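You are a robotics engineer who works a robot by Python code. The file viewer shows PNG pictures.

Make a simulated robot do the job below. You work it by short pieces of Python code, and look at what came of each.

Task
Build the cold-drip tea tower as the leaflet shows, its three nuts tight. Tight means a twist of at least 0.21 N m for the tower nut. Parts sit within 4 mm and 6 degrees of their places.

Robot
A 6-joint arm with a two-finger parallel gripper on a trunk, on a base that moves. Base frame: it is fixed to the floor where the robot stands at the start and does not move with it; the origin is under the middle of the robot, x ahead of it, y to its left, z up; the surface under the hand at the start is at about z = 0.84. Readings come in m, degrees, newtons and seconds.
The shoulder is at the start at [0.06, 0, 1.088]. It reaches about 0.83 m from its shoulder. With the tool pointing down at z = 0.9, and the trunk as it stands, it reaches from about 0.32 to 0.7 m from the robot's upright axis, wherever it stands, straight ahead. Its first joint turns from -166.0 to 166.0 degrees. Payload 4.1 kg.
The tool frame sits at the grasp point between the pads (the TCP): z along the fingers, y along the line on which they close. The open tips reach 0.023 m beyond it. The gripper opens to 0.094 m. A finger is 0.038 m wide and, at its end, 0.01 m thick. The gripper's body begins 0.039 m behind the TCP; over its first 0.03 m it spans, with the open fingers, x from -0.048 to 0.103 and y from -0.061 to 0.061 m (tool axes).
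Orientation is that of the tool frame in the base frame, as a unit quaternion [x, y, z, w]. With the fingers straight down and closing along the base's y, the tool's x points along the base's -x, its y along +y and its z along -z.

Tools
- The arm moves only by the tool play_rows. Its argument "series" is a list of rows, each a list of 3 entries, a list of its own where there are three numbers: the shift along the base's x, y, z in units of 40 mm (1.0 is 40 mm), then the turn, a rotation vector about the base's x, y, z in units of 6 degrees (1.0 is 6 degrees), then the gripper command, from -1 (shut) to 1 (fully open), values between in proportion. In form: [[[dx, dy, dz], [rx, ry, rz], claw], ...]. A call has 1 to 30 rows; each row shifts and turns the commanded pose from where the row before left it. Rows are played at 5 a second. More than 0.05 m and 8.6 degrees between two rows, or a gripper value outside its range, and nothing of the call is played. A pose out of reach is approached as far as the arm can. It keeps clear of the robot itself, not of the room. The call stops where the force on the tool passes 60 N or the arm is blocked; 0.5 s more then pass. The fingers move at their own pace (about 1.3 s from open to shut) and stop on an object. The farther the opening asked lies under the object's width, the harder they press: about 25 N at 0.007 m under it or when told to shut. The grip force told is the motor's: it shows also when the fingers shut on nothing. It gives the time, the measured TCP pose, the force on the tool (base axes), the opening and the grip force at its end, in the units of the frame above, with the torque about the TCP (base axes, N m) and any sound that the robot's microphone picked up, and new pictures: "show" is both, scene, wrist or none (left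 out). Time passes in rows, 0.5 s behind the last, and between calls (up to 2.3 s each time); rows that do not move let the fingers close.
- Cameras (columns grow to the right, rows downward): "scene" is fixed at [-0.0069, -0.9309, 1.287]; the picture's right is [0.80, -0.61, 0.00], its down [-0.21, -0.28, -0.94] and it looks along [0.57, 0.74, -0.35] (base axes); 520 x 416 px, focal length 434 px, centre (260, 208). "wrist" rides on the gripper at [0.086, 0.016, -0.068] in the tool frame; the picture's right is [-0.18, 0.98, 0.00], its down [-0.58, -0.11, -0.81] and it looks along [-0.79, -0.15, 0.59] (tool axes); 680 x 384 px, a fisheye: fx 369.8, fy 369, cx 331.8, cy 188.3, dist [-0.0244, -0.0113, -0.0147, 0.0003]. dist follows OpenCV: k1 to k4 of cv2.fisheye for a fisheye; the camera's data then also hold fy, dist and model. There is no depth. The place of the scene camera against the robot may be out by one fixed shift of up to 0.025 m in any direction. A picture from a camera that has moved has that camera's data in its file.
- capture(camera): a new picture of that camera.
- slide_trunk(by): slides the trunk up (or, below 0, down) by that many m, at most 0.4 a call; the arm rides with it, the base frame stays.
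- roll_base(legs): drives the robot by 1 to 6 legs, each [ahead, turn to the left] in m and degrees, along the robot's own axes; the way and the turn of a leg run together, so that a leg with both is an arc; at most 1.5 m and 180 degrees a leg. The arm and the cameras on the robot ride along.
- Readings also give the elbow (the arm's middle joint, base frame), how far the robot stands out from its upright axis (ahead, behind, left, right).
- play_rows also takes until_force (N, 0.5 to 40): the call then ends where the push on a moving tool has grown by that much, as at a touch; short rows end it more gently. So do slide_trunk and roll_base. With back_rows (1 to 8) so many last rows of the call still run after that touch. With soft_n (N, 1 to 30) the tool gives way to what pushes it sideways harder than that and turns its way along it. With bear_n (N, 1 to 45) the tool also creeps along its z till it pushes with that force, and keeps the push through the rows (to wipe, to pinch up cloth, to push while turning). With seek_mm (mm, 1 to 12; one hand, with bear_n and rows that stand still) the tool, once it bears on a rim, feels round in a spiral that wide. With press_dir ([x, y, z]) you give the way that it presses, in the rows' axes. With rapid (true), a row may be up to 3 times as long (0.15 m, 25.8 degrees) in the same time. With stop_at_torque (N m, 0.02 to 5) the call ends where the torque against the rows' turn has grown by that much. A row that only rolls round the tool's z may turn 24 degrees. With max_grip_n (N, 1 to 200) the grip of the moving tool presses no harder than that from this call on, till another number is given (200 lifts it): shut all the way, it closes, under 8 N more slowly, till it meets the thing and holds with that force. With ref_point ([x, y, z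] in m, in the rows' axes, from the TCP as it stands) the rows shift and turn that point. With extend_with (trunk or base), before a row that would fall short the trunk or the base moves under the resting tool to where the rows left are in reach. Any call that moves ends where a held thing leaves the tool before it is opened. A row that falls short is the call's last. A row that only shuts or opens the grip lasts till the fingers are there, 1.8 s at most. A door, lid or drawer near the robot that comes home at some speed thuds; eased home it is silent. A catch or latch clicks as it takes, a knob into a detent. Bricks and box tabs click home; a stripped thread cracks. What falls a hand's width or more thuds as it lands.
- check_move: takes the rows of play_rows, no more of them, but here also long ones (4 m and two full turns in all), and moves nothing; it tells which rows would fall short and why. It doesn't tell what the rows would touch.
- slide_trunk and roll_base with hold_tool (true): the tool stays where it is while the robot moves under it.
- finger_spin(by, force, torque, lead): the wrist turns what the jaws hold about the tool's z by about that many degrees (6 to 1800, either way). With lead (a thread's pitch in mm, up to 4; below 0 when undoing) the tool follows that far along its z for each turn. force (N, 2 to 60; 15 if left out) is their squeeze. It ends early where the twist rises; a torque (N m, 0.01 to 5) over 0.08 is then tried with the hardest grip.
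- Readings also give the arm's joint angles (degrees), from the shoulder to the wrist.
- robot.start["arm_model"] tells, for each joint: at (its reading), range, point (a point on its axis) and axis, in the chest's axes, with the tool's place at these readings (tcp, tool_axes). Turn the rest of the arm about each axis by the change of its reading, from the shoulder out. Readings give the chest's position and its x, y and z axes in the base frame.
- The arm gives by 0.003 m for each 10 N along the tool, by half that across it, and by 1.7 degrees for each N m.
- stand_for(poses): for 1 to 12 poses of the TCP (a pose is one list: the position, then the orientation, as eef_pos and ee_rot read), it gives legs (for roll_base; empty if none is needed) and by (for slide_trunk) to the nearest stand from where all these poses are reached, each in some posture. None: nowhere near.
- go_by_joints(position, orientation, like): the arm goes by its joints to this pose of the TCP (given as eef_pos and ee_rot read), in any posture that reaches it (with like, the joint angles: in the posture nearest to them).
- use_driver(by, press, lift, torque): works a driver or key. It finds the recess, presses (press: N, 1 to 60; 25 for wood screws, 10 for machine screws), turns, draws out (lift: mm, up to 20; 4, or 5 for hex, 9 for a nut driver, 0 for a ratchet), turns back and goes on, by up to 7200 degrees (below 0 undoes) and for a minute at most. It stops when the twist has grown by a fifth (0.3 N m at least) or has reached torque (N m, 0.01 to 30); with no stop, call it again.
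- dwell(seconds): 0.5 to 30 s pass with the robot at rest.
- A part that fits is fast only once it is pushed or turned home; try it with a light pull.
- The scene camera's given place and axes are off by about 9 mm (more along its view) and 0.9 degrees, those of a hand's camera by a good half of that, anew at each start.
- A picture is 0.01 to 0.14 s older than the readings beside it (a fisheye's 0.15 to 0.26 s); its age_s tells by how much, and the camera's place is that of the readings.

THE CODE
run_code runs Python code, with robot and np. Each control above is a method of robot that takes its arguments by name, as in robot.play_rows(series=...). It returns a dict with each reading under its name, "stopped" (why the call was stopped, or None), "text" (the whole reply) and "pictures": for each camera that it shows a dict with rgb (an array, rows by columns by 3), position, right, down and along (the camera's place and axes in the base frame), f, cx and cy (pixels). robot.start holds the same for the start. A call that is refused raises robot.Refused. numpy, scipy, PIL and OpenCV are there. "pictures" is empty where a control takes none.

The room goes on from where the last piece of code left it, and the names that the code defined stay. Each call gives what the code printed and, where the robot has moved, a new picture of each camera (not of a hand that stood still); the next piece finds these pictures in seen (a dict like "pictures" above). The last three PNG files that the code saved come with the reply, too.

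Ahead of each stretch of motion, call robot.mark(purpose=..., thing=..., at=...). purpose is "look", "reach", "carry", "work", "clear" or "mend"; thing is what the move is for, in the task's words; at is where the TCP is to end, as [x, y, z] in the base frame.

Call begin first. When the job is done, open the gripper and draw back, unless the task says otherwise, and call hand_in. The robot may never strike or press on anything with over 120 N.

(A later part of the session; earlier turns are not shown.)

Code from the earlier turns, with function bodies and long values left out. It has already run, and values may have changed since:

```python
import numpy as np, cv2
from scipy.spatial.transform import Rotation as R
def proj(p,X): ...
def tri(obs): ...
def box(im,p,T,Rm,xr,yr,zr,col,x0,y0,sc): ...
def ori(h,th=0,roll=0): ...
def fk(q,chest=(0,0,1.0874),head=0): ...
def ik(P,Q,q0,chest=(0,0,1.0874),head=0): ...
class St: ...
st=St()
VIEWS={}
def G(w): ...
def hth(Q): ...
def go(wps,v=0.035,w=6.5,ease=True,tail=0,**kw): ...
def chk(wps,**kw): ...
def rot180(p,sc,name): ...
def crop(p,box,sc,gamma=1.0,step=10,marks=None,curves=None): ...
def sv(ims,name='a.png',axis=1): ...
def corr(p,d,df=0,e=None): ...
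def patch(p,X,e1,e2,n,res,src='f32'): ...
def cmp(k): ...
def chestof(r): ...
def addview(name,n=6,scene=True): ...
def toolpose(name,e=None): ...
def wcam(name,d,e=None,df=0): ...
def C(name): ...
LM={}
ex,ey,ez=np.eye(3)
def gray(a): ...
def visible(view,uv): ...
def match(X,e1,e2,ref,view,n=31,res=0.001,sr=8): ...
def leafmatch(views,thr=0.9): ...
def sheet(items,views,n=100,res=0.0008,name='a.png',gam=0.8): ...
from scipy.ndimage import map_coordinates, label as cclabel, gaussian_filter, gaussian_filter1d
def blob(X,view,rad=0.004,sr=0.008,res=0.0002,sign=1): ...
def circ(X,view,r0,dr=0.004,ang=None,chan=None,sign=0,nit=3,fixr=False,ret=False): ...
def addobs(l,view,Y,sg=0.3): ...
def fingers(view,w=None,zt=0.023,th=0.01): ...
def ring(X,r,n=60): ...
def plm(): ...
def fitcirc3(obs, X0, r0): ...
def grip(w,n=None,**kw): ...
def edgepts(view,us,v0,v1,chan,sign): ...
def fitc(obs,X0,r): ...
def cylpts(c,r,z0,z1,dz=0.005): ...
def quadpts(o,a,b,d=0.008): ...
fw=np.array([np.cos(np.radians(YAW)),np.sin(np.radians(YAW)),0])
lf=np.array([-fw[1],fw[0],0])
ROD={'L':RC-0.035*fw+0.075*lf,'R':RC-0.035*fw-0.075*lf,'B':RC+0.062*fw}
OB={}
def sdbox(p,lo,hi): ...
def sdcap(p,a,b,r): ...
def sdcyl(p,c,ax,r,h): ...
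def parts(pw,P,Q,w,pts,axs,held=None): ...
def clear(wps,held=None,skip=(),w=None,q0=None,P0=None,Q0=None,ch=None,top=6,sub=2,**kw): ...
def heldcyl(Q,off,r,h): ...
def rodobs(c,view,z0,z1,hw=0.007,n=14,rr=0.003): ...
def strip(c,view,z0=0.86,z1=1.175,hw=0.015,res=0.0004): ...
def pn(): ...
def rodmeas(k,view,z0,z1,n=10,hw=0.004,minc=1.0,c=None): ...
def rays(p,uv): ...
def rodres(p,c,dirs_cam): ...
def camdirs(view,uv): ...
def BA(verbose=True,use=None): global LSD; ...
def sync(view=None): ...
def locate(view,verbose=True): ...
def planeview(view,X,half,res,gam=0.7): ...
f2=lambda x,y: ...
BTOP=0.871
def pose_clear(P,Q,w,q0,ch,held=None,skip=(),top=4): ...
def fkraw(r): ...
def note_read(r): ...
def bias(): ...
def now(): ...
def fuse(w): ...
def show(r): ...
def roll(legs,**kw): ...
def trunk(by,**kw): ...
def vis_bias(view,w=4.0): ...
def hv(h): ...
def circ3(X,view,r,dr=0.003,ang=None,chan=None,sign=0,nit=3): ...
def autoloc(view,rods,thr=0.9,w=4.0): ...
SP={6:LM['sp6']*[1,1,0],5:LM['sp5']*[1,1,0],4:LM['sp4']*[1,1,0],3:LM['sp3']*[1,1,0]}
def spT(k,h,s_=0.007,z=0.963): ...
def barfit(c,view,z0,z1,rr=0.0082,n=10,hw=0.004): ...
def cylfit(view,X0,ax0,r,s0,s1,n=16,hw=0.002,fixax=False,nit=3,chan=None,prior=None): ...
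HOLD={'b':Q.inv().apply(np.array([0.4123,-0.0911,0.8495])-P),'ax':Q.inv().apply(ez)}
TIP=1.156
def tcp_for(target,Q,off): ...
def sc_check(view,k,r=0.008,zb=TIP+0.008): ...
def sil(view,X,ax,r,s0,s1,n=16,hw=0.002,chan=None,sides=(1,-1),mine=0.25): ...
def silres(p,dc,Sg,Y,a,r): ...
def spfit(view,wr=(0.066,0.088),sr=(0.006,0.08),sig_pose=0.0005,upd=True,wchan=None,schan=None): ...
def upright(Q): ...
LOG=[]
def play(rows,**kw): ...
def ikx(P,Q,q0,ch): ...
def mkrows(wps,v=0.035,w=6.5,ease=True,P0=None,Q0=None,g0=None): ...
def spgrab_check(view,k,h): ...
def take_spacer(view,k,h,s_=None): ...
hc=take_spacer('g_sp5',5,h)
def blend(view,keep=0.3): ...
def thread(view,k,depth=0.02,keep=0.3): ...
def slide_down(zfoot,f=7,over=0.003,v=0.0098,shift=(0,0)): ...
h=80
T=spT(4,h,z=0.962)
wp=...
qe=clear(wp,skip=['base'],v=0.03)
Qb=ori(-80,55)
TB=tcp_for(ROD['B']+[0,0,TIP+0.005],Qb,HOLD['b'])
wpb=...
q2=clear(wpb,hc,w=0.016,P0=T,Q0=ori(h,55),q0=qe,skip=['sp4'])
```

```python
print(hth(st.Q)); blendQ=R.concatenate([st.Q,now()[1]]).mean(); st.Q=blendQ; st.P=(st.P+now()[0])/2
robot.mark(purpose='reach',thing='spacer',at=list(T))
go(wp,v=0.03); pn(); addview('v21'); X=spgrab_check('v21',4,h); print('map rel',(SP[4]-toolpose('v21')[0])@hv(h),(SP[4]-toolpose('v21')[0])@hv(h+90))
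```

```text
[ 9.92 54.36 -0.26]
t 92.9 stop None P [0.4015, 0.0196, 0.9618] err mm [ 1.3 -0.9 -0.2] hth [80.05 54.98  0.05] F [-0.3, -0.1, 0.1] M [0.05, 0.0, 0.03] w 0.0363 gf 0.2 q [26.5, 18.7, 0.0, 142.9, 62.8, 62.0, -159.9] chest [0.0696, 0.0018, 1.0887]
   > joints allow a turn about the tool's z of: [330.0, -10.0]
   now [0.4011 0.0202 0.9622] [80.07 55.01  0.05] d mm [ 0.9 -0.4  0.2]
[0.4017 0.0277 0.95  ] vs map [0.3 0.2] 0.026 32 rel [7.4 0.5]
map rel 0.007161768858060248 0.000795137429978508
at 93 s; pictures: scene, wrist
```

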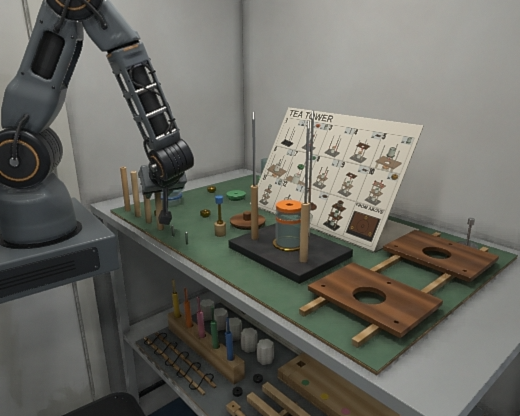

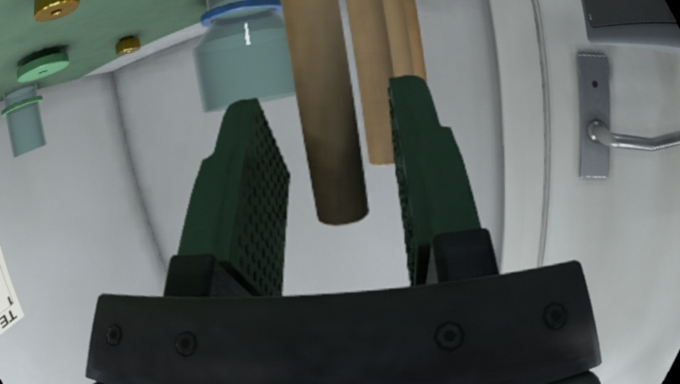

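```python
grip(0.0,20); addview('g_sp4'); hc=take_spacer('g_sp4',4,h,0.0073)
Qb=upright(ori(-80,55)); TB=tcp_for(ROD['B']+[0,0,TIP+0.006],Qb,HOLD['b']); T=st.P.copy()
wpb=[(T+[0,0,0.04],None),(T+[0.004,-0.004,0.10],ori(76,55)),((0.47,-0.02,1.22),ori(35,52)),((0.55,-0.10,1.29),ori(-25,50)),(TB+[-0.012,0.04,0.01],ori(-74,55)),(TB,Qb)]
clear(wpb,hc,w=0.016,w_=None) if False else None
rows=mkrows(wpb,v=0.038,w=7.3)[0]; print(len(rows)); print(robot.check_move(series=rows[:30])['text'])
robot.mark(purpose='carry',thing='spacer',at=list(tcp_for(ROD['B']+[0,0,BTOP],Qb,HOLD['b'])))
play(rows); pn(); addview('v22',10)
b,a=spfit('v22'); print(b,a,np.round((b-ROD['B'])*1000,1))
P,Q=toolpose('v22'); print('vs cmd',np.round((P-st.P)*1000,1),hth(Q),hth(st.Q)); print('bottom at cmd',np.round((st.P+st.Q.apply(HOLD['b'])-ROD['B'])*1000,1))
sv([strip(ROD['B'],'S:v22',1.12,1.26,0.03,0.0002)])
```

```text
t 94.2 stop None P [0.4015, 0.0196, 0.9617] err mm [ 1.3 -0.9 -0.3] hth [80.05 54.98  0.05] F [0.6, 0.9, 0.2] M [0.02, -0.02, 0.02] w 0.0149 gf 16.8 q [26.5, 18.8, 0.0, 142.9, 62.9, 61.9, -160.0] chest [0.0696, 0.0018, 1.0887]
   > mean force: [-0.13, -0.08, 0.08]
   > joints allow a turn about the tool's z of: [330.0, -10.0]
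s 0.0073 {'b': array([ 0.0876, -0.0001,  0.0703]), 'ax': array([-0.8191,  0.0008, -0.5736])}
29
every row is in reach
t 100.5 stop None P [0.6307, -0.2592, 1.2721] err mm [ 0.3 -0.5 -2. ] hth [-80.02  55.2    0.  ] F [-0.4, -0.8, -0.4] M [0.0, 0.01, -0.02] w 0.0147 gf 16.8 q [13.7, 22.0, 0.0, 72.4, -54.1, 68.1, 79.7] chest [0.0696, 0.0019, 1.0887]
   > joints allow a turn about the tool's z of: [90.0, -250.0]
   now [ 0.6305 -0.2588  1.2727] [-80.01  55.19   0.  ] d mm [ 0.1 -0.1 -1.4]
n 28 48 shift [-0.11 -0.07] tilt [-0.23 -0.14] pose [ 0.25 -0.24] dr [-0.06 -0.17] cost 77.3 sd [0.43 0.49]
[ 0.6322 -0.2665  1.1608] [-0.0039  0.001   1.    ] [   0.6   -0.6 1160.8]
vs cmd [ 0.2 -0.4 -1.2] [-80.01  55.19   0.  ] [-80.    55.     0.04]
bottom at cmd [   0.3    0.2 1162. ]
at 100 s; pictures: scene, wrist, a.png
```

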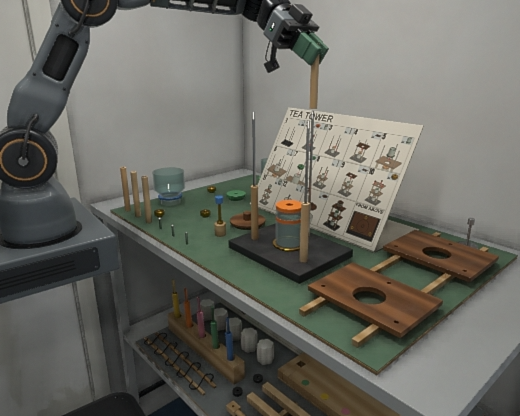

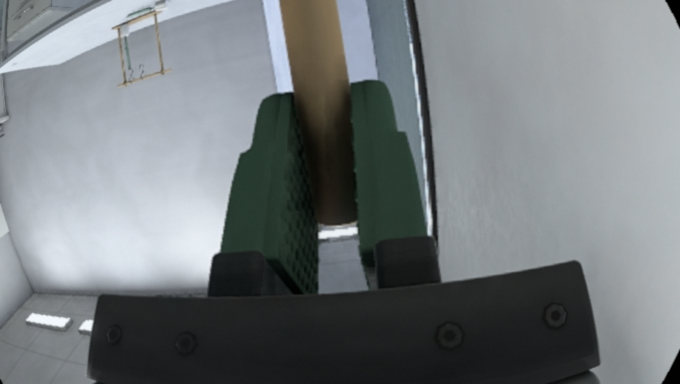

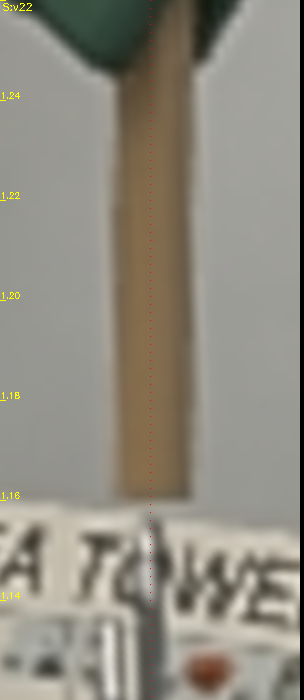

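```python
r=thread('v22','B')
if not r['stopped']:
    r=slide_down(BTOP)
```

```text
t 101.9 stop stopped in row 5: the force on the tool changed by as much as was asked; the commanded pose now lies on the row's line, as far along as the tool got P [0.6319, -0.2581, 1.2677] err mm [ 1.4  0.6 19.6] hth [-79.84  55.13   0.  ] F [0.0, -0.6, 0.1] M [-0.02, 0.01, 0.02] w 0.0147 gf 17.0 q [13.6, 22.0, 0.0, 73.2, -54.4, 67.6, 80.5] chest [0.0697, 0.0018, 1.0887]
   > joints allow a turn about the tool's z of: [90.0, -250.0]
   > stopped in row 5: the force on the tool changed by as much as was asked; the commanded pose now lies on the row's line, as far along as the tool got
   now [ 0.6314 -0.258   1.2681] [-79.88  55.17   0.05] d mm [0.9 0.6 0. ]
at 102 s; pictures: scene, wrist
```

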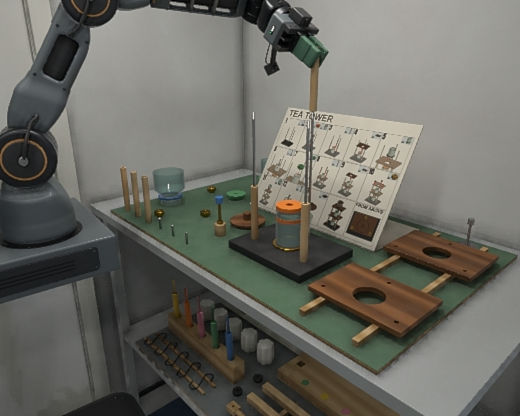

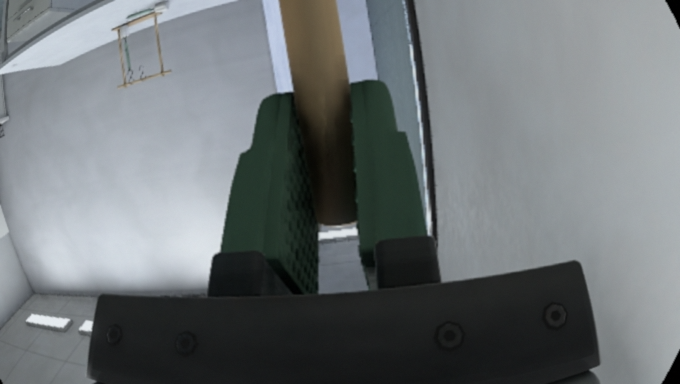

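```python
addview('v23',12); H0=dict(HOLD)
b,a=spfit('v23',upd=False,sr=(0.012,0.08)); print(b,a,np.round((b-ROD['B'])*1000,1))
P,Q=toolpose('v23'); print('by readings',np.round((P+Q.apply(HOLD['b'])-ROD['B'])*1000,1))
print(np.round(np.abs(VIEWS['v23']['f32'][0:90,260:360]-VIEWS['v22']['f32'][0:90,260:360]).mean(),2))
sv([strip(ROD['B'],'S:v23',1.13,1.20,0.02,0.0001),strip(ROD['B'],'S:v22',1.13,1.20,0.02,0.0001),strip(ROD['B'],'v2',1.13,1.20,0.02,0.0001)])
```

```text
n 28 48 shift [ 0.01 -0.08] tilt [ 0.06 -0.21] pose [ 0.2 -0.2] dr [-0.06 -0.2 ] cost 34.6 sd [0.42 0.49]
[ 0.6329 -0.2653  1.156 ] [-0.0036 -0.003   1.    ] [   1.3    0.7 1156. ]
by readings [   1.2    0.5 1156. ]
5.44
at 102 s; pictures: a.png
```

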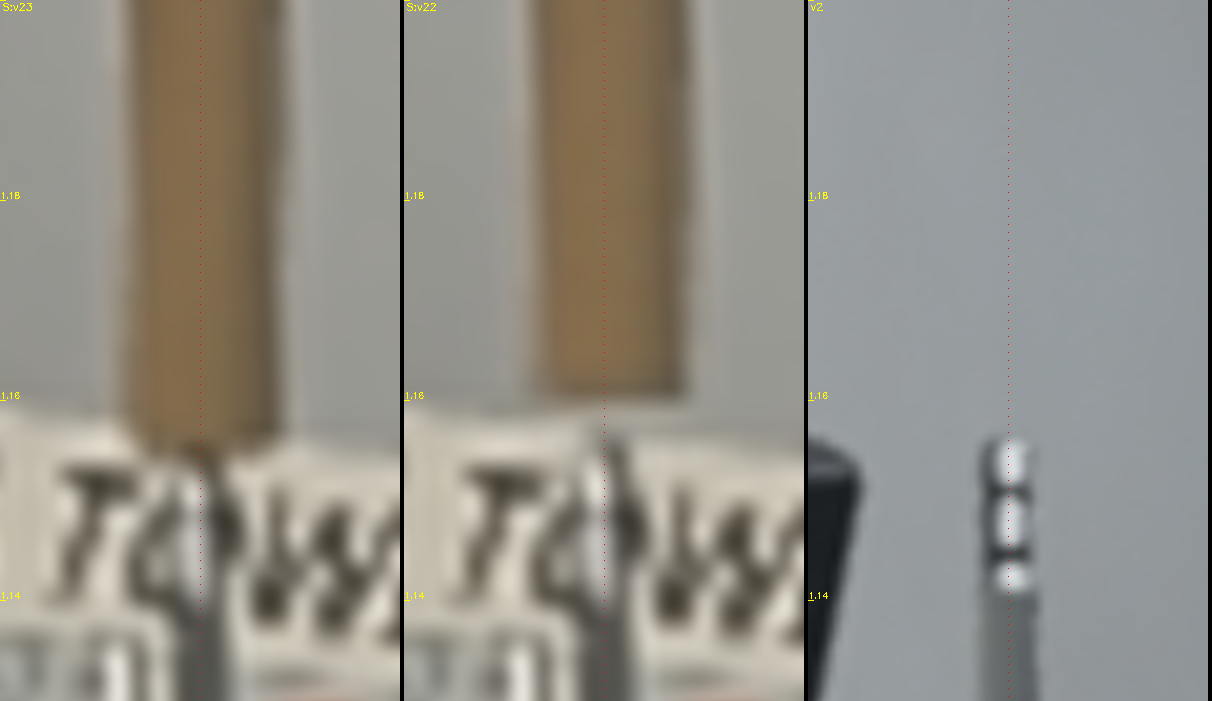

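```python
def nudge_in(dx,dy,depth=0.02,lift=0.0006,f=3.5):
    Qn=st.Q; xy=st.P[:2]+[dx,dy]; n=int(np.ceil(depth/0.003))
    rows=[[[dx/0.04,dy/0.04,lift/0.04],[0,0,0],st.g],[[0,0,0],[0,0,0],st.g]]+[[[0,0,-(depth+lift)/n/0.04],[0,0,0],st.g]]*n
    r=play(rows,until_force=f)
    if r['stopped']: st.P=np.r_[xy,now()[0][2]]; st.Q=Qn
    pn(); return r
r=nudge_in(-0.001,-0.0006)
if not r['stopped']: r=slide_down(BTOP)
```

```text
t 103.3 stop stopped in row 4: the force on the tool changed by as much as was asked; the commanded pose now lies on the row's line, as far along as the tool got P [0.6281, -0.2591, 1.2674] err mm [-1.4  0.2 19.3] hth [-79.95  55.4   -0.24] F [0.7, 0.3, 0.0] M [0.01, 0.0, 0.0] w 0.0147 gf 16.9 q [13.6, 21.7, 0.0, 73.7, -54.7, 67.6, 80.5] chest [0.0696, 0.0019, 1.0887]
   > joints allow a turn about the tool's z of: [90.0, -250.0]
   > stopped in row 4: the force on the tool changed by as much as was asked; the commanded pose now lies on the row's line, as far along as the tool got
   now [ 0.629  -0.2583  1.2681] [-79.92  55.4   -0.22] d mm [-0.5  1.   0. ]
at 103 s; pictures: scene, wrist
```

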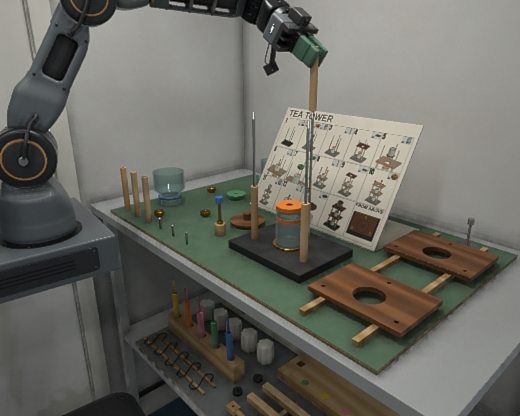

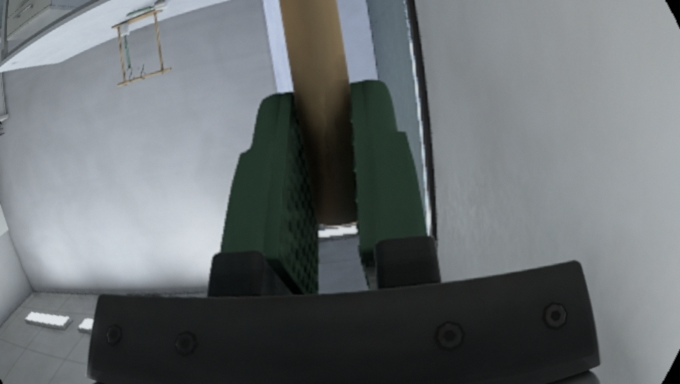

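```python
addview('v24',12)
b,a=spfit('v24',upd=False,sr=(0.012,0.08)); print(b,a,np.round((b-ROD['B'])*1000,1))
P,Q=toolpose('v24'); print('by readings',np.round((P+Q.apply(HOLD['b'])-ROD['B'])*1000,1))
sv([strip(ROD['B'],'S:v24',1.13,1.20,0.02,0.0001),strip(ROD['B'],'S:v23',1.13,1.20,0.02,0.0001)])
for L in LOG[-3:]: print(L['q0'],L['r']['joint angles'],L['r']['eef_pos'],L['r']['ee_rot'])
```

```text
n 28 48 shift [ 0.   -0.12] tilt [-0.03 -0.31] pose [ 0.44 -0.42] dr [-0.06 -0.16] cost 66.9 sd [0.45 0.52]
[ 0.6308 -0.266   1.1559] [-0.0012  0.0001  1.    ] [  -0.8   -0.1 1155.9]
by readings [  -1.3   -0.1 1155.9]
[26.5, 18.8, 0.0, 142.9, 62.9, 61.9, -160.0] [13.7, 22.0, 0.0, 72.4, -54.1, 68.1, 79.7] [0.6307, -0.2592, 1.2721] [0.57, 0.679, -0.298, 0.355]
[13.7, 22.0, 0.0, 72.4, -54.1, 68.1, 79.7] [13.6, 22.0, 0.0, 73.2, -54.4, 67.6, 80.5] [0.6319, -0.2581, 1.2677] [0.569, 0.68, -0.297, 0.355]
[13.6, 22.0, 0.0, 73.2, -54.4, 67.6, 80.5] [13.6, 21.7, 0.0, 73.7, -54.7, 67.6, 80.5] [0.6281, -0.2591, 1.2674] [0.568, 0.679, -0.3, 0.355]
at 103 s; pictures: a.png
```

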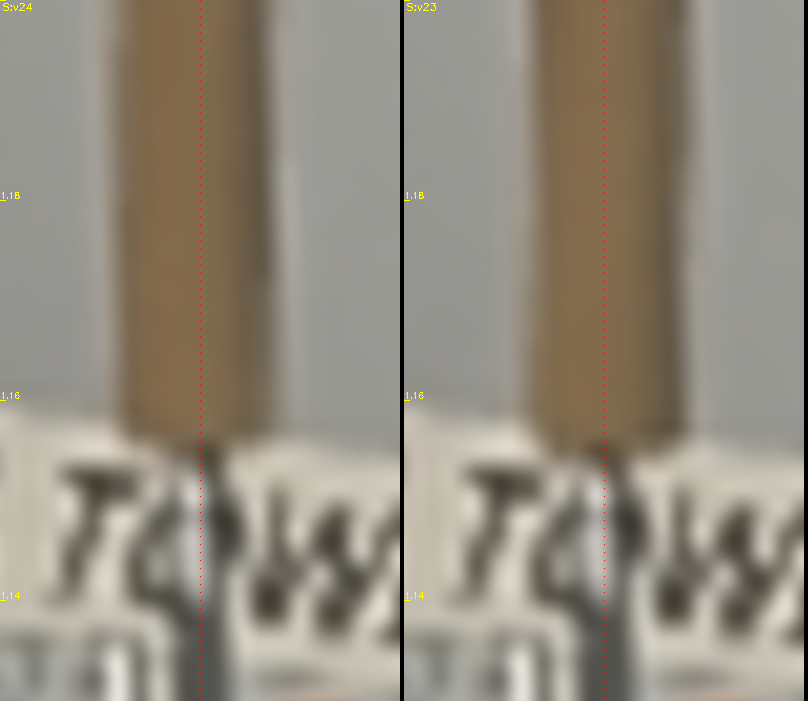

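```python
Qn=st.Q; xy=st.P[:2]+[0.0003,0.0001]
rows=[[[0.00015/0.04,0,-0.0004/0.04],[0,0,0],st.g],[[0.00015/0.04,0.0001/0.04,-0.0005/0.04],[0,0,0],st.g],[[0,0,-0.0006/0.04],[0,0,0],st.g],[[0,0,-0.001/0.04],[0,0,0],st.g]]+[[[0,0,-0.0025/0.04],[0,0,0],st.g]]*7
r=play(rows,until_force=7)
if r['stopped']: st.P=np.r_[xy,now()[0][2]]; st.Q=Qn
pn(); print('foot',now()[0]+now()[1].apply(HOLD['b']))
```

```text
t 105.0 stop stopped in row 6: the force on the tool changed by as much as was asked; the commanded pose now lies on the row's line, as far along as the tool got P [0.6302, -0.2602, 1.2678] err mm [ 0.4 -1.  19.7] hth [-79.92  55.48  -0.17] F [0.3, -0.3, 1.3] M [-0.01, 0.02, 0.03] w 0.0146 gf 16.5 q [13.8, 21.9, 0.0, 73.5, -54.7, 67.5, 80.4] chest [0.0696, 0.0019, 1.0886]
   > joints allow a turn about the tool's z of: [90.0, -250.0]
   > stopped in row 6: the force on the tool changed by as much as was asked; the commanded pose now lies on the row's line, as far along as the tool got
   now [ 0.6298 -0.26    1.2677] [-79.93  55.45  -0.2 ] d mm [-0.  -0.8  0. ]
foot [ 0.6311 -0.2679  1.1557]
at 105 s; pictures: scene, wrist
```

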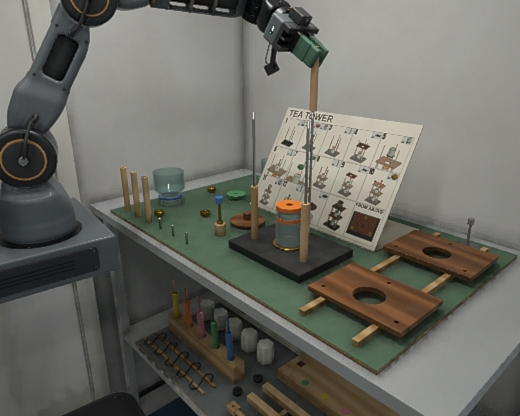

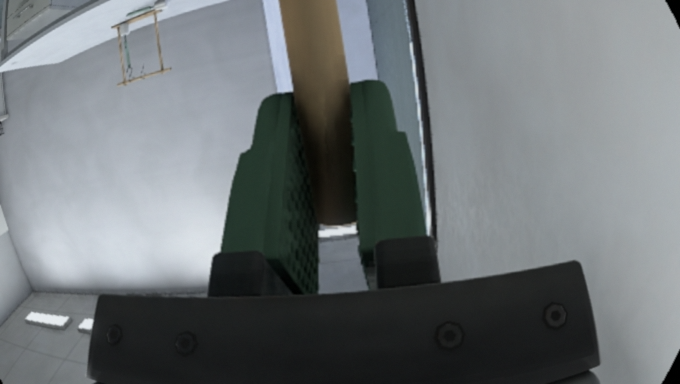

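```python
addview('v25',12)
b,a=spfit('v25',upd=False,sr=(0.012,0.08)); print(b,a,np.round((b-ROD['B'])*1000,1))
def edge_line(view,A,B,nrm,hw=0.004,n=30):
    """offset of a straight edge from the line A-B, along nrm"""
    p=C(view); A=np.array(A);B=np.array(B); t=np.linspace(-hw,hw,81); out=[]
    for s_ in np.linspace(0,1,n):
        P=A+(B-A)*s_+t[None,:,None]*nrm+np.linspace(-.5,.5,5)[:,None,None]*(B-A)/n; uv=proj(p,P).astype(np.float32)
        if not visible(view,uv): continue
        I=cv2.remap(p['f32'],uv[...,0],uv[...,1],cv2.INTER_CUBIC).mean(0); e=np.linalg.norm(gaussian_filter1d(I,3,axis=0,order=1,mode='nearest'),axis=1); k=e[1:-1].argmax()+1
        if k<3 or k>77: continue
        out.append((s_,-hw+(k+(e[k-1]-e[k+1])/(2*(e[k-1]-2*e[k]+e[k+1])))*hw/40,e[k]))
    return np.array(out)
cBL=np.array([0.6428,-0.156,0.871]);cBR=np.array([0.662,-0.3717,0.871]);cFR=np.array([0.498,-0.3865,0.871]);cFL=cFR+cBL-cBR
for v in ['S','S:v12','S:v17','S:v20','S:v25']:
    o=[]
    for A,B,nr in [(cBR,cBR+(cBL-cBR)*0.35,fw),(cFL,cFL+(cBL-cFL)*0.25,lf),(cFL-[0,0,.022],cFR-[0,0,.022],fw),(cFR-[0,0,.022],cBR-[0,0,.022],lf)]:
        e=edge_line(v,A+(B-A)*0.1,B-(B-A)*0.1,nr,0.008); o.append(np.round(np.mean(e[:,1])*1000,2) if len(e) else None)
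    print(v,o,np.round(np.median(rodobs(ROD['L'],v,1.02,1.13,0.003,10)[0][:,1])*1000,2))
for k,z0,z1 in [('R',1.005,1.06),('B',0.975,1.0),('L',1.002,1.012)]: print(k,np.round(rodobs(ROD[k],'v20',z0,z1,0.003,6)[0][:,1]*1000,2))
sv([strip(ROD['B'],'S:v25',1.13,1.20,0.02,0.0001),strip(ROD['B'],'S',1.13,1.20,0.02,0.0001)])
```

```text
n 28 48 shift [-0.02 -0.06] tilt [ 0.02 -0.21] pose [ 0.13 -0.13] dr [-0.06 -0.2 ] cost 31.4 sd [0.41 0.49]
[ 0.6309 -0.2675  1.1557] [-0.0008  0.0025  1.    ] [  -0.7   -1.6 1155.7]
S [np.float64(2.86), np.float64(2.01), np.float64(3.36), np.float64(3.74)] 0.15
S:v12 [np.float64(2.85), np.float64(1.99), np.float64(3.37), np.float64(3.75)] 0.08
S:v17 [np.float64(2.86), np.float64(2.0), np.float64(3.38), np.float64(3.68)] -0.32
S:v20 [np.float64(2.88), np.float64(1.8), np.float64(3.31), np.float64(3.78)] -0.05
S:v25 [np.float64(3.14), np.float64(2.04), np.float64(3.37), np.float64(3.79)] 0.03
R [-0.7  -0.8  -0.4  -0.45 -0.6  -0.85]
B [-0.2  -0.25 -0.25 -0.25 -0.35 -0.35]
L [0.3  0.25 0.2  0.25 0.15 0.3 ]
at 105 s; pictures: a.png
```

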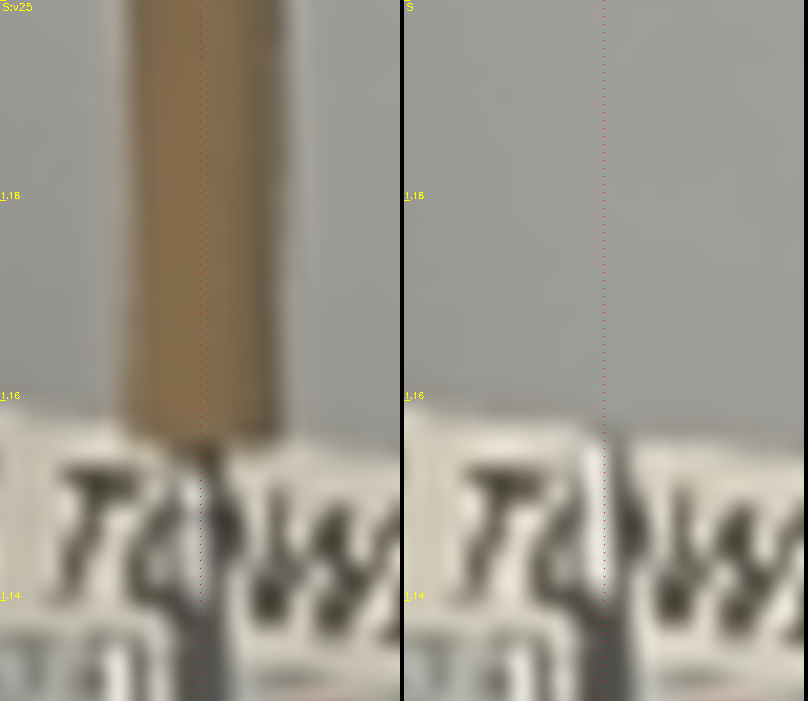

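```python
r=play([[[0,0,0],[0,0,0],-1]]*3,bear_n=5,seek_mm=3,press_dir=[0,0,-1],max_grip_n=200)
st.P,st.Q=now(); print('foot',st.P+st.Q.apply(HOLD['b']))
```

```text
t 111.7 stop stopped in row 3: it sank and bears again, or is held from two sides; the commanded pose is now the measured one P [0.6324, -0.2557, 1.2542] err mm [  2.6   3.5 -13.5] hth [-79.88  55.41  -0.09] F [-0.7, 0.2, 0.2] M [0.02, 0.01, 0.03] w 0.0145 gf 15.8 q [13.4, 22.1, 0.0, 75.5, -55.6, 66.4, 82.8] chest [0.0696, 0.0019, 1.0886]
   > mean force: [0.13, -0.2, 3.45]
   > joints allow a turn about the tool's z of: [90.0, -250.0]
   > the tool went since the first touch: [0.0027, 0.0027, -0.0142]
   > stopped in row 3: it sank and bears again, or is held from two sides; the commanded pose is now the measured one
foot [ 0.6335 -0.2645  1.1423]
at 112 s; pictures: scene, wrist
```

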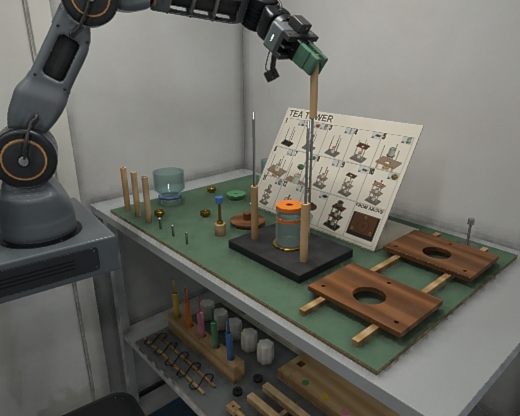

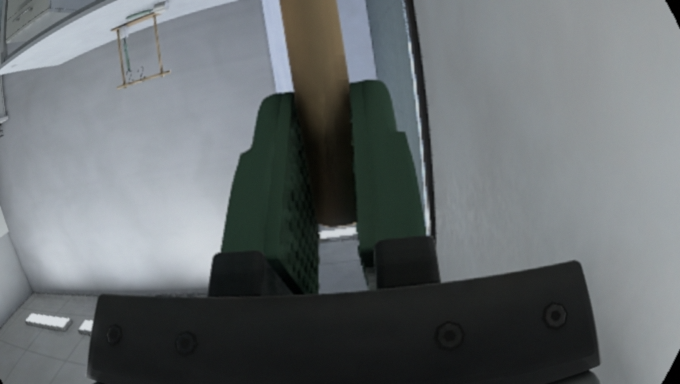

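```python
addview('v26',12)
b,a=spfit('v26',upd=False,sr=(0.025,0.08)); print(b,a,np.round((b-ROD['B'])*1000,1))
def spedges(view):
    I=VIEWS[view]['f32']; out=[]
    for vv in (4,40,76):
        row=gaussian_filter1d(I[vv-3:vv+4].mean(0),1.0,axis=0,order=1); e=np.linalg.norm(row,axis=1); o=[]
        for lo,hi in ((270+vv//8,292+vv//8),(328+vv//6,348+vv//6)):
            k=lo+e[lo:hi].argmax(); o.append(k+(e[k-1]-e[k+1])/(2*(e[k-1]-2*e[k]+e[k+1])))
        out.append((round(np.mean(o),2),round(o[1]-o[0],2)))
    col=gaussian_filter1d(I[:,334:341].mean(1),1.0,axis=0,order=1); e=np.linalg.norm(col,axis=1); k=205+e[205:232].argmax()
    return out,round(k+(e[k-1]-e[k+1])/(2*(e[k-1]-2*e[k]+e[k+1])),2)
for v in ['v13','v15','v17','v19','v20','g_sp4','v22','v23','v24','v25','v26']: print(v,spedges(v))
sv([strip(ROD['B'],'S:v26',1.12,1.25,0.02,0.00015),strip(ROD['B'],'S:v25',1.12,1.25,0.02,0.00015)])
```

```text
n 28 48 shift [-0.04 -0.06] tilt [-0.17  0.71] pose [ 0.21 -0.2 ] dr [-0.05 -0.15] cost 57.2 sd [0.42 0.52]
[ 0.6337 -0.266   1.1422] [-0.0068  0.0183  0.9998] [   2.1   -0.1 1142.2]
v13 ([(np.float64(308.23), np.float64(57.15)), (np.float64(313.8), np.float64(57.11)), (np.float64(319.56), np.float64(57.06))], np.float64(218.87))
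v15 ([(np.float64(308.17), np.float64(57.2)), (np.float64(313.79), np.float64(57.1)), (np.float64(319.54), np.float64(57.04))], np.float64(218.93))
v17 ([(np.float64(303.92), np.float64(67.55)), (np.float64(314.13), np.float64(56.55)), (np.float64(319.67), np.float64(56.91))], np.float64(218.09))
v19 ([(np.float64(307.74), np.float64(57.53)), (np.float64(313.22), np.float64(57.58)), (np.float64(318.87), np.float64(57.49))], np.float64(228.14))
v20 ([(np.float64(308.27), np.float64(58.67)), (np.float64(313.48), np.float64(57.58)), (np.float64(319.19), np.float64(58.15))], np.float64(227.86))
g_sp4 ([(np.float64(307.8), np.float64(58.09)), (np.float64(313.85), np.float64(56.9)), (np.float64(319.48), np.float64(57.05))], np.float64(226.33))
v22 ([(np.float64(307.74), np.float64(57.24)), (np.float64(313.48), np.float64(57.13)), (np.float64(319.36), np.float64(57.09))], np.float64(224.87))
v23 ([(np.float64(307.59), np.float64(57.26)), (np.float64(313.4), np.float64(57.2)), (np.float64(319.31), np.float64(57.02))], np.float64(224.84))
v24 ([(np.float64(307.84), np.float64(57.43)), (np.float64(313.57), np.float64(57.22)), (np.float64(319.42), np.float64(57.2))], np.float64(224.93))
v25 ([(np.float64(307.62), np.float64(57.31)), (np.float64(313.42), np.float64(57.2)), (np.float64(319.31), np.float64(57.0))], np.float64(225.0))
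v26 ([(np.float64(308.01), np.float64(57.16)), (np.float64(313.63), np.float64(57.05)), (np.float64(319.5), np.float64(56.86))], np.float64(226.22))
at 112 s; pictures: a.png
```

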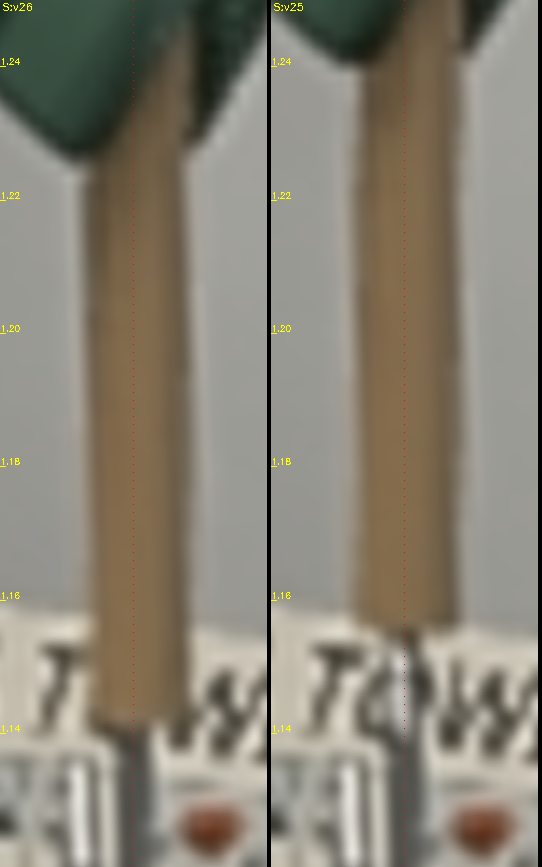

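```python
P,Q=toolpose('v26'); a0=Q.apply(HOLD['ax']); print('rigid axis',a0)
g=P+Q.apply(HOLD['b'])+a0*0.105
a1=a0+np.array([-0.001,0.0155,0]); a1/=np.linalg.norm(a1)
HOLD['ax']=Q.inv().apply(a1); HOLD['b']=Q.inv().apply(g-a1*0.105-P); foot=g-a1*0.105; print('foot',np.round((foot-ROD['B'])*1000,1),a1)
st.P,st.Q=P,Q; Qn=upright(Q); T1=tcp_for(foot+[-0.0009,0.0001,0.0008],Qn,HOLD['b']); print('grip shift',np.round((T1-P)*1000,1))
rows=mkrows([(T1,Qn)],v=0.0012,w=0.4,ease=False)[0]+[[[0,0,0],[0,0,0],-1]]+[[[0,0,-0.002/0.04],[0,0,0],-1]]*3+[[[0,0,-0.004/0.04],[0,0,0],-1]]*4
r=play(rows,until_force=5)
if r['stopped']: st.P=np.r_[T1[:2],now()[0][2]]; st.Q=Qn
pn(); print('foot',now()[0]+now()[1].apply(HOLD['b']))
```

```text
rigid axis [-0.0037  0.006   1.    ]
foot [   1.7   -0.1 1142.2] [-0.0047  0.0214  0.9998]
grip shift [-0.4 -2.3  1. ]
t 113.8 stop stopped in row 8: the force on the tool changed by as much as was asked; the commanded pose now lies on the row's line, as far along as the tool got P [0.6302, -0.2601, 1.2538] err mm [-1.1 -1.4 20.6] hth [-79.65  54.17   0.27] F [-0.5, 0.0, -0.9] M [0.01, 0.0, 0.0] w 0.0145 gf 16.5 q [14.0, 22.3, 0.0, 74.8, -53.8, 66.1, 81.5] chest [0.0697, 0.0018, 1.0887]
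   > joints allow a turn about the tool's z of: [90.0, -250.0]
   > stopped in row 8: the force on the tool changed by as much as was asked; the commanded pose now lies on the row's line, as far along as the tool got
   now [ 0.6316 -0.2597  1.2535] [-79.71  54.15   0.27] d mm [ 0.3 -1.   0. ]
foot [ 0.6335 -0.2666  1.1413]
at 114 s; pictures: scene, wrist
```

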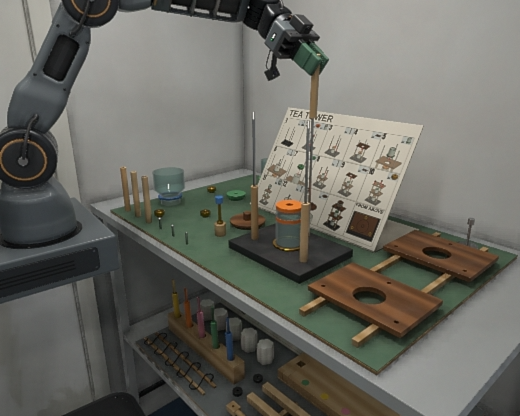

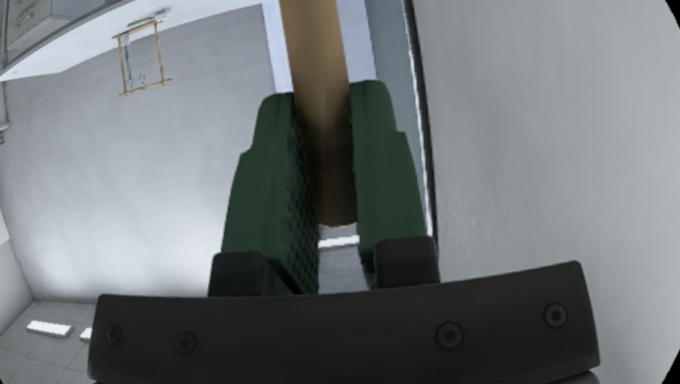

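```python
addview('v27',12)
b,a=spfit('v27',upd=False,sr=(0.025,0.08)); print(b,a,np.round((b-ROD['B'])*1000,1)); print(spedges('v27'))
def prof(view,c,z0,z1,hw=0.016):
    p=C(view); d=np.array(c[:2])-p['position'][:2]; d/=np.linalg.norm(d); nrm=np.array([-d[1],d[0],0]); t=np.linspace(-hw,hw,161)
    P=np.array([c[0],c[1],0])+t[None,:,None]*nrm+np.linspace(z0,z1,15)[:,None,None]*ez; uv=proj(p,P).astype(np.float32)
    return t,cv2.remap(p['f32'],uv[...,0],uv[...,1],cv2.INTER_LINEAR).mean(0)
def woodcen(view,c,z0,z1):
    t,I=prof(view,c,z0,z1); ch=(I[:,0]-I[:,2])/I.sum(1); bg=np.r_[ch[:15],ch[-15:]].mean(); w=np.clip((ch-bg)/(np.percentile(ch,75)-bg),0,0.8); w=np.clip(w-0.15,0,1); return round((w@t)/w.sum()*1000,2)
for v in ['v22','v23','v24','v25','v26','v27']: print(v,[woodcen('S:'+v,ROD['B'],z,z+0.015) for z in (1.163,1.18,1.20)])
print('R',[woodcen('S:v15',ROD['R'],z,z+0.015) for z in (1.18,1.20)],'L seated',[woodcen('S:v27',ROD['L'],z,z+0.015) for z in (0.96,0.975)])
t,I=prof('S',ROD['B'],1.125,1.138); print(np.round(I.mean(1)[50:111:3]))
sv([strip(ROD['B'],'S:v27',1.12,1.25,0.02,0.00015),strip(ROD['B'],'S:v26',1.12,1.25,0.02,0.00015)])
```

```text
n 28 48 shift [-0.07 -0.14] tilt [-0.01 -1.06] pose [ 0.48 -0.46] dr [-0.07 -0.2 ] cost 75.6 sd [0.46 0.57]
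[ 0.6339 -0.265   1.1413] [-0.0065 -0.0206  0.9998] [   2.3    0.9 1141.3]
([(np.float64(307.62), np.float64(57.24)), (np.float64(313.48), np.float64(57.14)), (np.float64(319.28), np.float64(56.99))], np.float64(225.95))
v22 [np.float64(-0.38), np.float64(-0.45), np.float64(-0.25)]
v23 [np.float64(0.06), np.float64(-0.25), np.float64(-0.2)]
v24 [np.float64(0.89), np.float64(1.05), np.float64(0.76)]
v25 [np.float64(-0.07), np.float64(-0.3), np.float64(-0.19)]
v26 [np.float64(-0.53), np.float64(-0.5), np.float64(-0.42)]
v27 [np.float64(-0.96), np.float64(-1.05), np.float64(-1.54)]
R [np.float64(0.58), np.float64(0.17)] L seated [np.float64(0.18), np.float64(-0.02)]
[175. 180. 184. 186. 166. 142. 117. 101.  93.  85.  80.  86.  93. 100. 122. 151. 179. 194. 176. 157. 140.]
at 114 s; pictures: a.png
```

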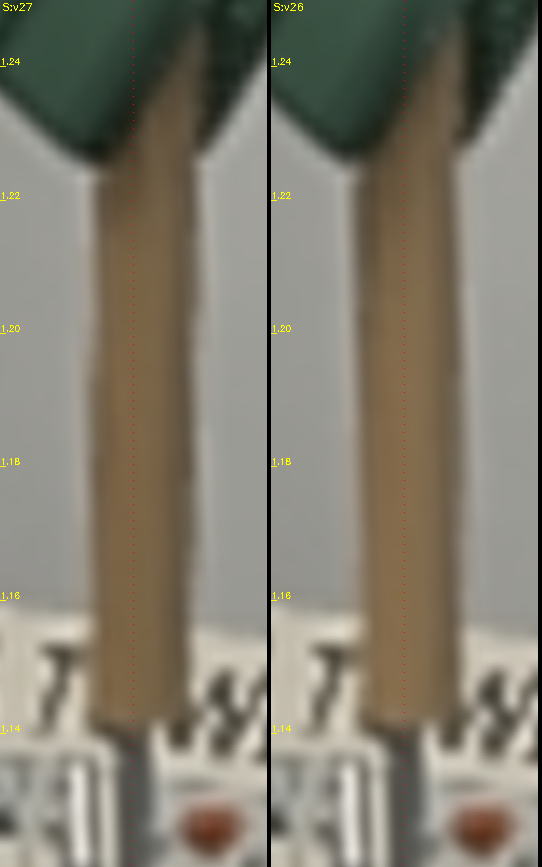

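```python
HOLD.update(H0); P,Q=toolpose('v27'); foot=P+Q.apply(HOLD['b']); print('foot',np.round((foot-ROD['B'])*1000,1),Q.apply(HOLD['ax']))
st.P=(st.P+P)/2; st.Q=R.concatenate([st.Q,Q]).mean(); Qn=upright(st.Q); T1=tcp_for(ROD['B']+[0.0018,0.0017,foot[2]+0.0008],Qn,HOLD['b']); print(np.round((T1-P)*1000,1),hth(Qn))
go([(T1,Qn)],v=0.0012,w=0.4,ease=False); pn()
r=play([[[0,0,0],[0,0,0],-1]]*3,bear_n=5,seek_mm=1.5,press_dir=[0,0,-1])
st.P,st.Q=now(); print('foot',st.P+st.Q.apply(HOLD['b']))
```

```text
foot [   1.7    1.1 1141.3] [-0.0052 -0.0176  0.9998]
[0.7 2.6 0.7] [-79.8   55.09  -0.21]
t 114.6 stop None P [0.634, -0.2579, 1.2539] err mm [ 1.7 -0.9 -0.3] hth [-79.81  55.    -0.64] F [0.1, 0.2, 0.0] M [0.0, 0.01, -0.01] w 0.0145 gf 15.9 q [13.5, 22.6, 0.0, 74.6, -54.9, 66.8, 81.6] chest [0.0697, 0.0019, 1.0887]
   > joints allow a turn about the tool's z of: [90.0, -250.0]
   now [ 0.6335 -0.2576  1.2541] [-79.78  54.99  -0.61] d mm [ 1.2 -0.6 -0.1]
t 126.8 stop None P [0.6332, -0.2575, 1.1753] err mm [  0.9  -0.5 -78.9] hth [-79.96  54.96  -0.74] F [-2.8, 1.2, 0.3] M [0.06, 0.04, -0.06] w 0.0145 gf 16.0 q [13.5, 24.7, 0.0, 85.2, -60.1, 60.1, 93.4] chest [0.0693, 0.002, 1.0887]
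   > mean force: [-0.93, 0.33, 0.12]
   > joints allow a turn about the tool's z of: [70.0, -260.0]
foot [ 0.6329 -0.2643  1.062 ]
at 127 s; pictures: scene, wrist
```

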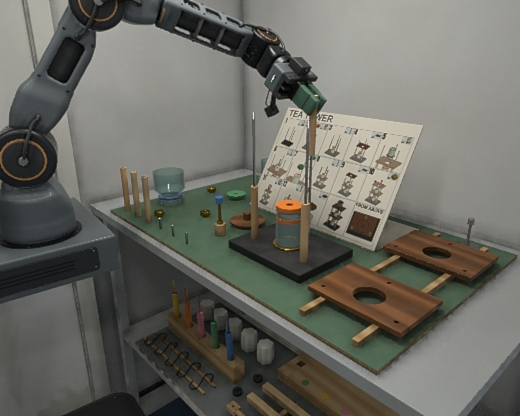

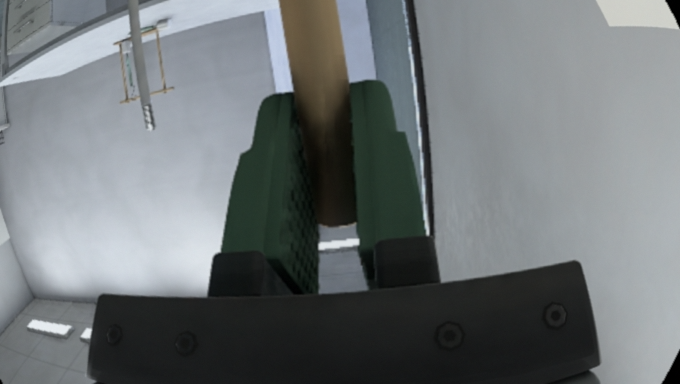

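```python
addview('v28'); print(np.round(rodobs(ROD['R'],'v28',1.12,1.138,0.004,5)[0]*[1,1000,1000,1],2), rodobs(ROD['R'],'v28',1.12,1.138,0.004,5)[1]); print(spedges('v28'))
print([woodcen('S:v28',ROD['B'],z,z+0.015) for z in (1.07,1.09,1.11,1.125)])
sv(strip(ROD['R'],'v28',1.125,1.165,0.01,0.00006))
```

```text
[[ 1.12 -0.47  5.83  6.31]
 [ 1.12 -0.47  5.83  6.63]
 [ 1.13 -0.47  5.83  6.85]
 [ 1.13 -0.47  5.83  6.93]
 [ 1.14 -0.58  5.6   8.43]] [ 0.9102 -0.4142  0.    ]
([(np.float64(307.56), np.float64(57.19)), (np.float64(313.38), np.float64(57.12)), (np.float64(319.24), np.float64(56.91))], np.float64(225.91))
[np.float64(-0.71), np.float64(-1.54), np.float64(-1.84), np.float64(-2.19)]
at 127 s; pictures: a.png
```

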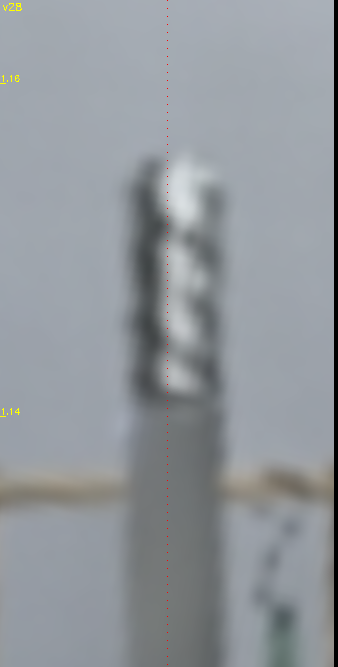

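```python
P,Q=toolpose('v28'); st.P=P.copy(); st.Q=Q
Qn=R.from_rotvec(np.radians(0.2)*hv(-80))*Q; print(hth(Qn))
go([(P+[-0.0015,0.0004,-0.004],Qn),(P+[-0.0015,0.0004,-0.05],None)],v=0.008,ease=False,until_force=7,tail=3); pn()
```

```text
[-79.89  54.89  -0.54]
t 129.6 stop None P [0.6307, -0.2564, 1.126] err mm [-0.4  0.6  1.9] hth [-79.77  55.33  -0.23] F [0.7, -0.4, 0.8] M [0.01, -0.01, -0.02] w 0.0145 gf 16.3 q [13.5, 27.0, 0.0, 90.6, -64.9, 56.4, 102.1] chest [0.0697, 0.0018, 1.0887]
   > mean force: [0.96, 0.15, 0.21]
   > joints allow a turn about the tool's z of: [70.0, -270.0]
   now [ 0.6308 -0.2571  1.1251] [-79.81  55.31  -0.28] d mm [-0.3 -0.1  1. ]
at 130 s; pictures: scene, wrist
```

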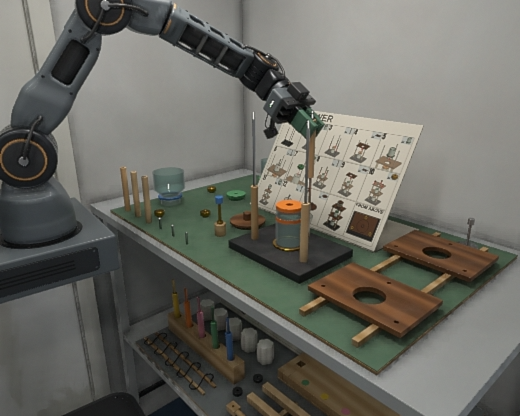

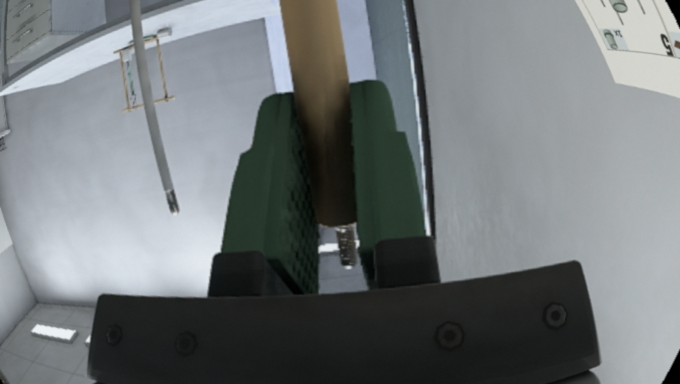

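```python
r=slide_down(BTOP,shift=(0.0002,0))
```

```text
t 136.3 stop stopped in row 17: the force on the tool changed by as much as was asked; the commanded pose now lies on the row's line, as far along as the tool got P [0.6328, -0.2581, 0.9828] err mm [ 1.5 -1.1  2.7] hth [-79.84  55.32  -0.38] F [0.5, -0.2, 0.9] M [-0.03, -0.04, -0.01] w 0.0145 gf 16.2 q [13.5, 40.5, 0.0, 95.5, -78.0, 50.5, 123.8] chest [0.0696, 0.0018, 1.0886]
   > joints allow a turn about the tool's z of: [40.0, -290.0]
   > stopped in row 17: the force on the tool changed by as much as was asked; the commanded pose now lies on the row's line, as far along as the tool got
   now [ 0.6319 -0.2578  0.9835] [-79.84  55.32  -0.39] d mm [ 0.6 -0.8  0. ]
foot [ 0.6328 -0.2655  0.8714]
at 136 s; pictures: scene, wrist
```

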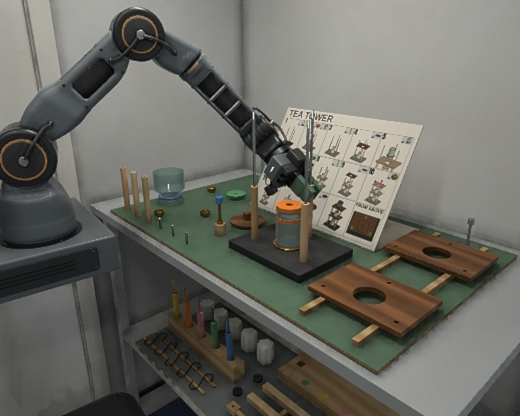

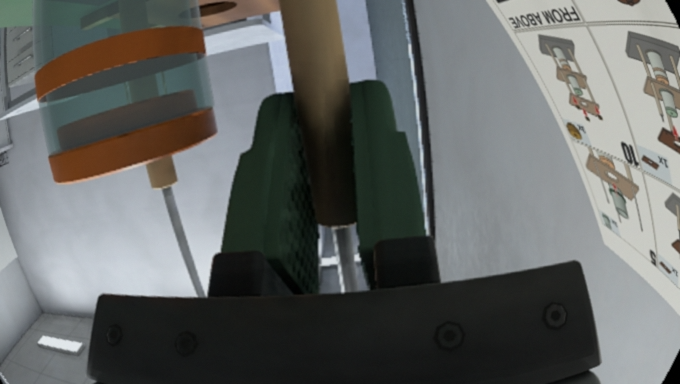

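```python
addview('v29'); autoloc('v29',[('R',1.005,1.03)],w=2)
print('B lateral',np.round(rodobs(ROD['B'],'v29',1.0,1.01,0.003,4)[0][:,1]*1000,2))
OB['spB']=cylpts(ROD['B'],0.008,BTOP,0.997)
m1=(LM['p1L']+LM['p1R'])/2; f1=LM['p1B']-m1; f1[2]=0; f1/=np.linalg.norm(f1); l1=np.array([-f1[1],f1[0],0]); print('yaw',np.degrees(np.arctan2(f1[1],f1[0])), np.degrees(np.arctan2(*(LM['p1L']-LM['p1R'])[1::-1]))-90)
PC1=m1+0.035*f1
for v,ang in [('S',None),('v1',None),('v4',[(-20,160)])]:
    a=circ(PC1,v,0.028,0.004,ang=ang); print(v,a,(a[0]-m1)@f1,(a[0]-m1)@l1)
for v in ['S','v1','v4','v0']:
    o=[]
    for A,B,nr in [(PC1-0.055*f1+0.045*l1,PC1-0.055*f1-0.045*l1,-f1),(PC1+0.08*f1+0.045*l1,PC1+0.08*f1-0.045*l1,f1),(PC1+0.095*l1-0.04*f1,PC1+0.095*l1+0.06*f1,l1),(PC1-0.095*l1-0.04*f1,PC1-0.095*l1+0.06*f1,-l1)]:
        e=edge_line(v,A,B,nr,0.007,12); o.append(np.round(np.median(e[:,1])*1000,1) if len(e) else None)
    print(v,o)
ims=[]
for v in ['S','v1','v4']:
    im=patch(C(v),PC1,-l1,-f1,600,0.0004,'rgb')[0].copy()
    for i in range(0,600,25): im[298:302,i]=(255,255,0); im[i,298:302]=(255,255,0)
    ims.append(im)
sv(ims)
Y,d=blob([0.76,-0.42,0.872],'S',0.004,0.02); print(Y,d)
ims=[patch(C(v),np.array([0.80,-0.49,0.872]),-ey,-ex,600,0.0005,'rgb')[0] for v in ['S','v0','v10']]; sv(ims,'b.png')
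```

```text
R v29 10 off [-0.6 -0.7 -0.7 -0.7 -0.6 -0.6 -0.7 -0.6 -0.6 -0.6] w 5.7
v29 n 2 1 P [ 0.6313 -0.26    0.9841] [-79.87  55.34  -0.37] e [-0.4 -2.5  0.7] [-0.02 -0.02 -0.02] sd [0.2 0.2 0.2] cost 6.7 vs cmd [-0.  -3.   0.6]
   bias [ 0.2 -1.7 -1. ]
B lateral [1.6  1.65 1.5  1.6 ]
yaw 5.282438299687268 5.297564376548351
S (array([ 0.5472, -0.5145,  0.8721]), np.float64(0.028571618851874748), 0.34, 86) 0.03482346141534903 -3.7869130431607124e-05
v1 (array([ 0.547 , -0.514 ,  0.8721]), np.float64(0.028649353302666), 0.39, 90) 0.034693052158448874 0.000501385074437043
v4 (array([ 0.5473, -0.5141,  0.8721]), np.float64(0.02843834528377471), 0.24, 60) 0.03496359512317357 0.0003778356228785692
S [np.float64(0.2), np.float64(-0.8), np.float64(0.1), np.float64(-0.2)]
v1 [np.float64(0.1), np.float64(-0.5), np.float64(-0.0), np.float64(-1.2)]
v4 [None, np.float64(-0.5), np.float64(-0.2), np.float64(-0.5)]
v0 [np.float64(0.2), np.float64(-0.8), np.float64(-0.2), np.float64(-0.7)]
[ 0.7483 -0.419   0.872 ] 0.008407362
at 136 s; pictures: a.png, b.png
```

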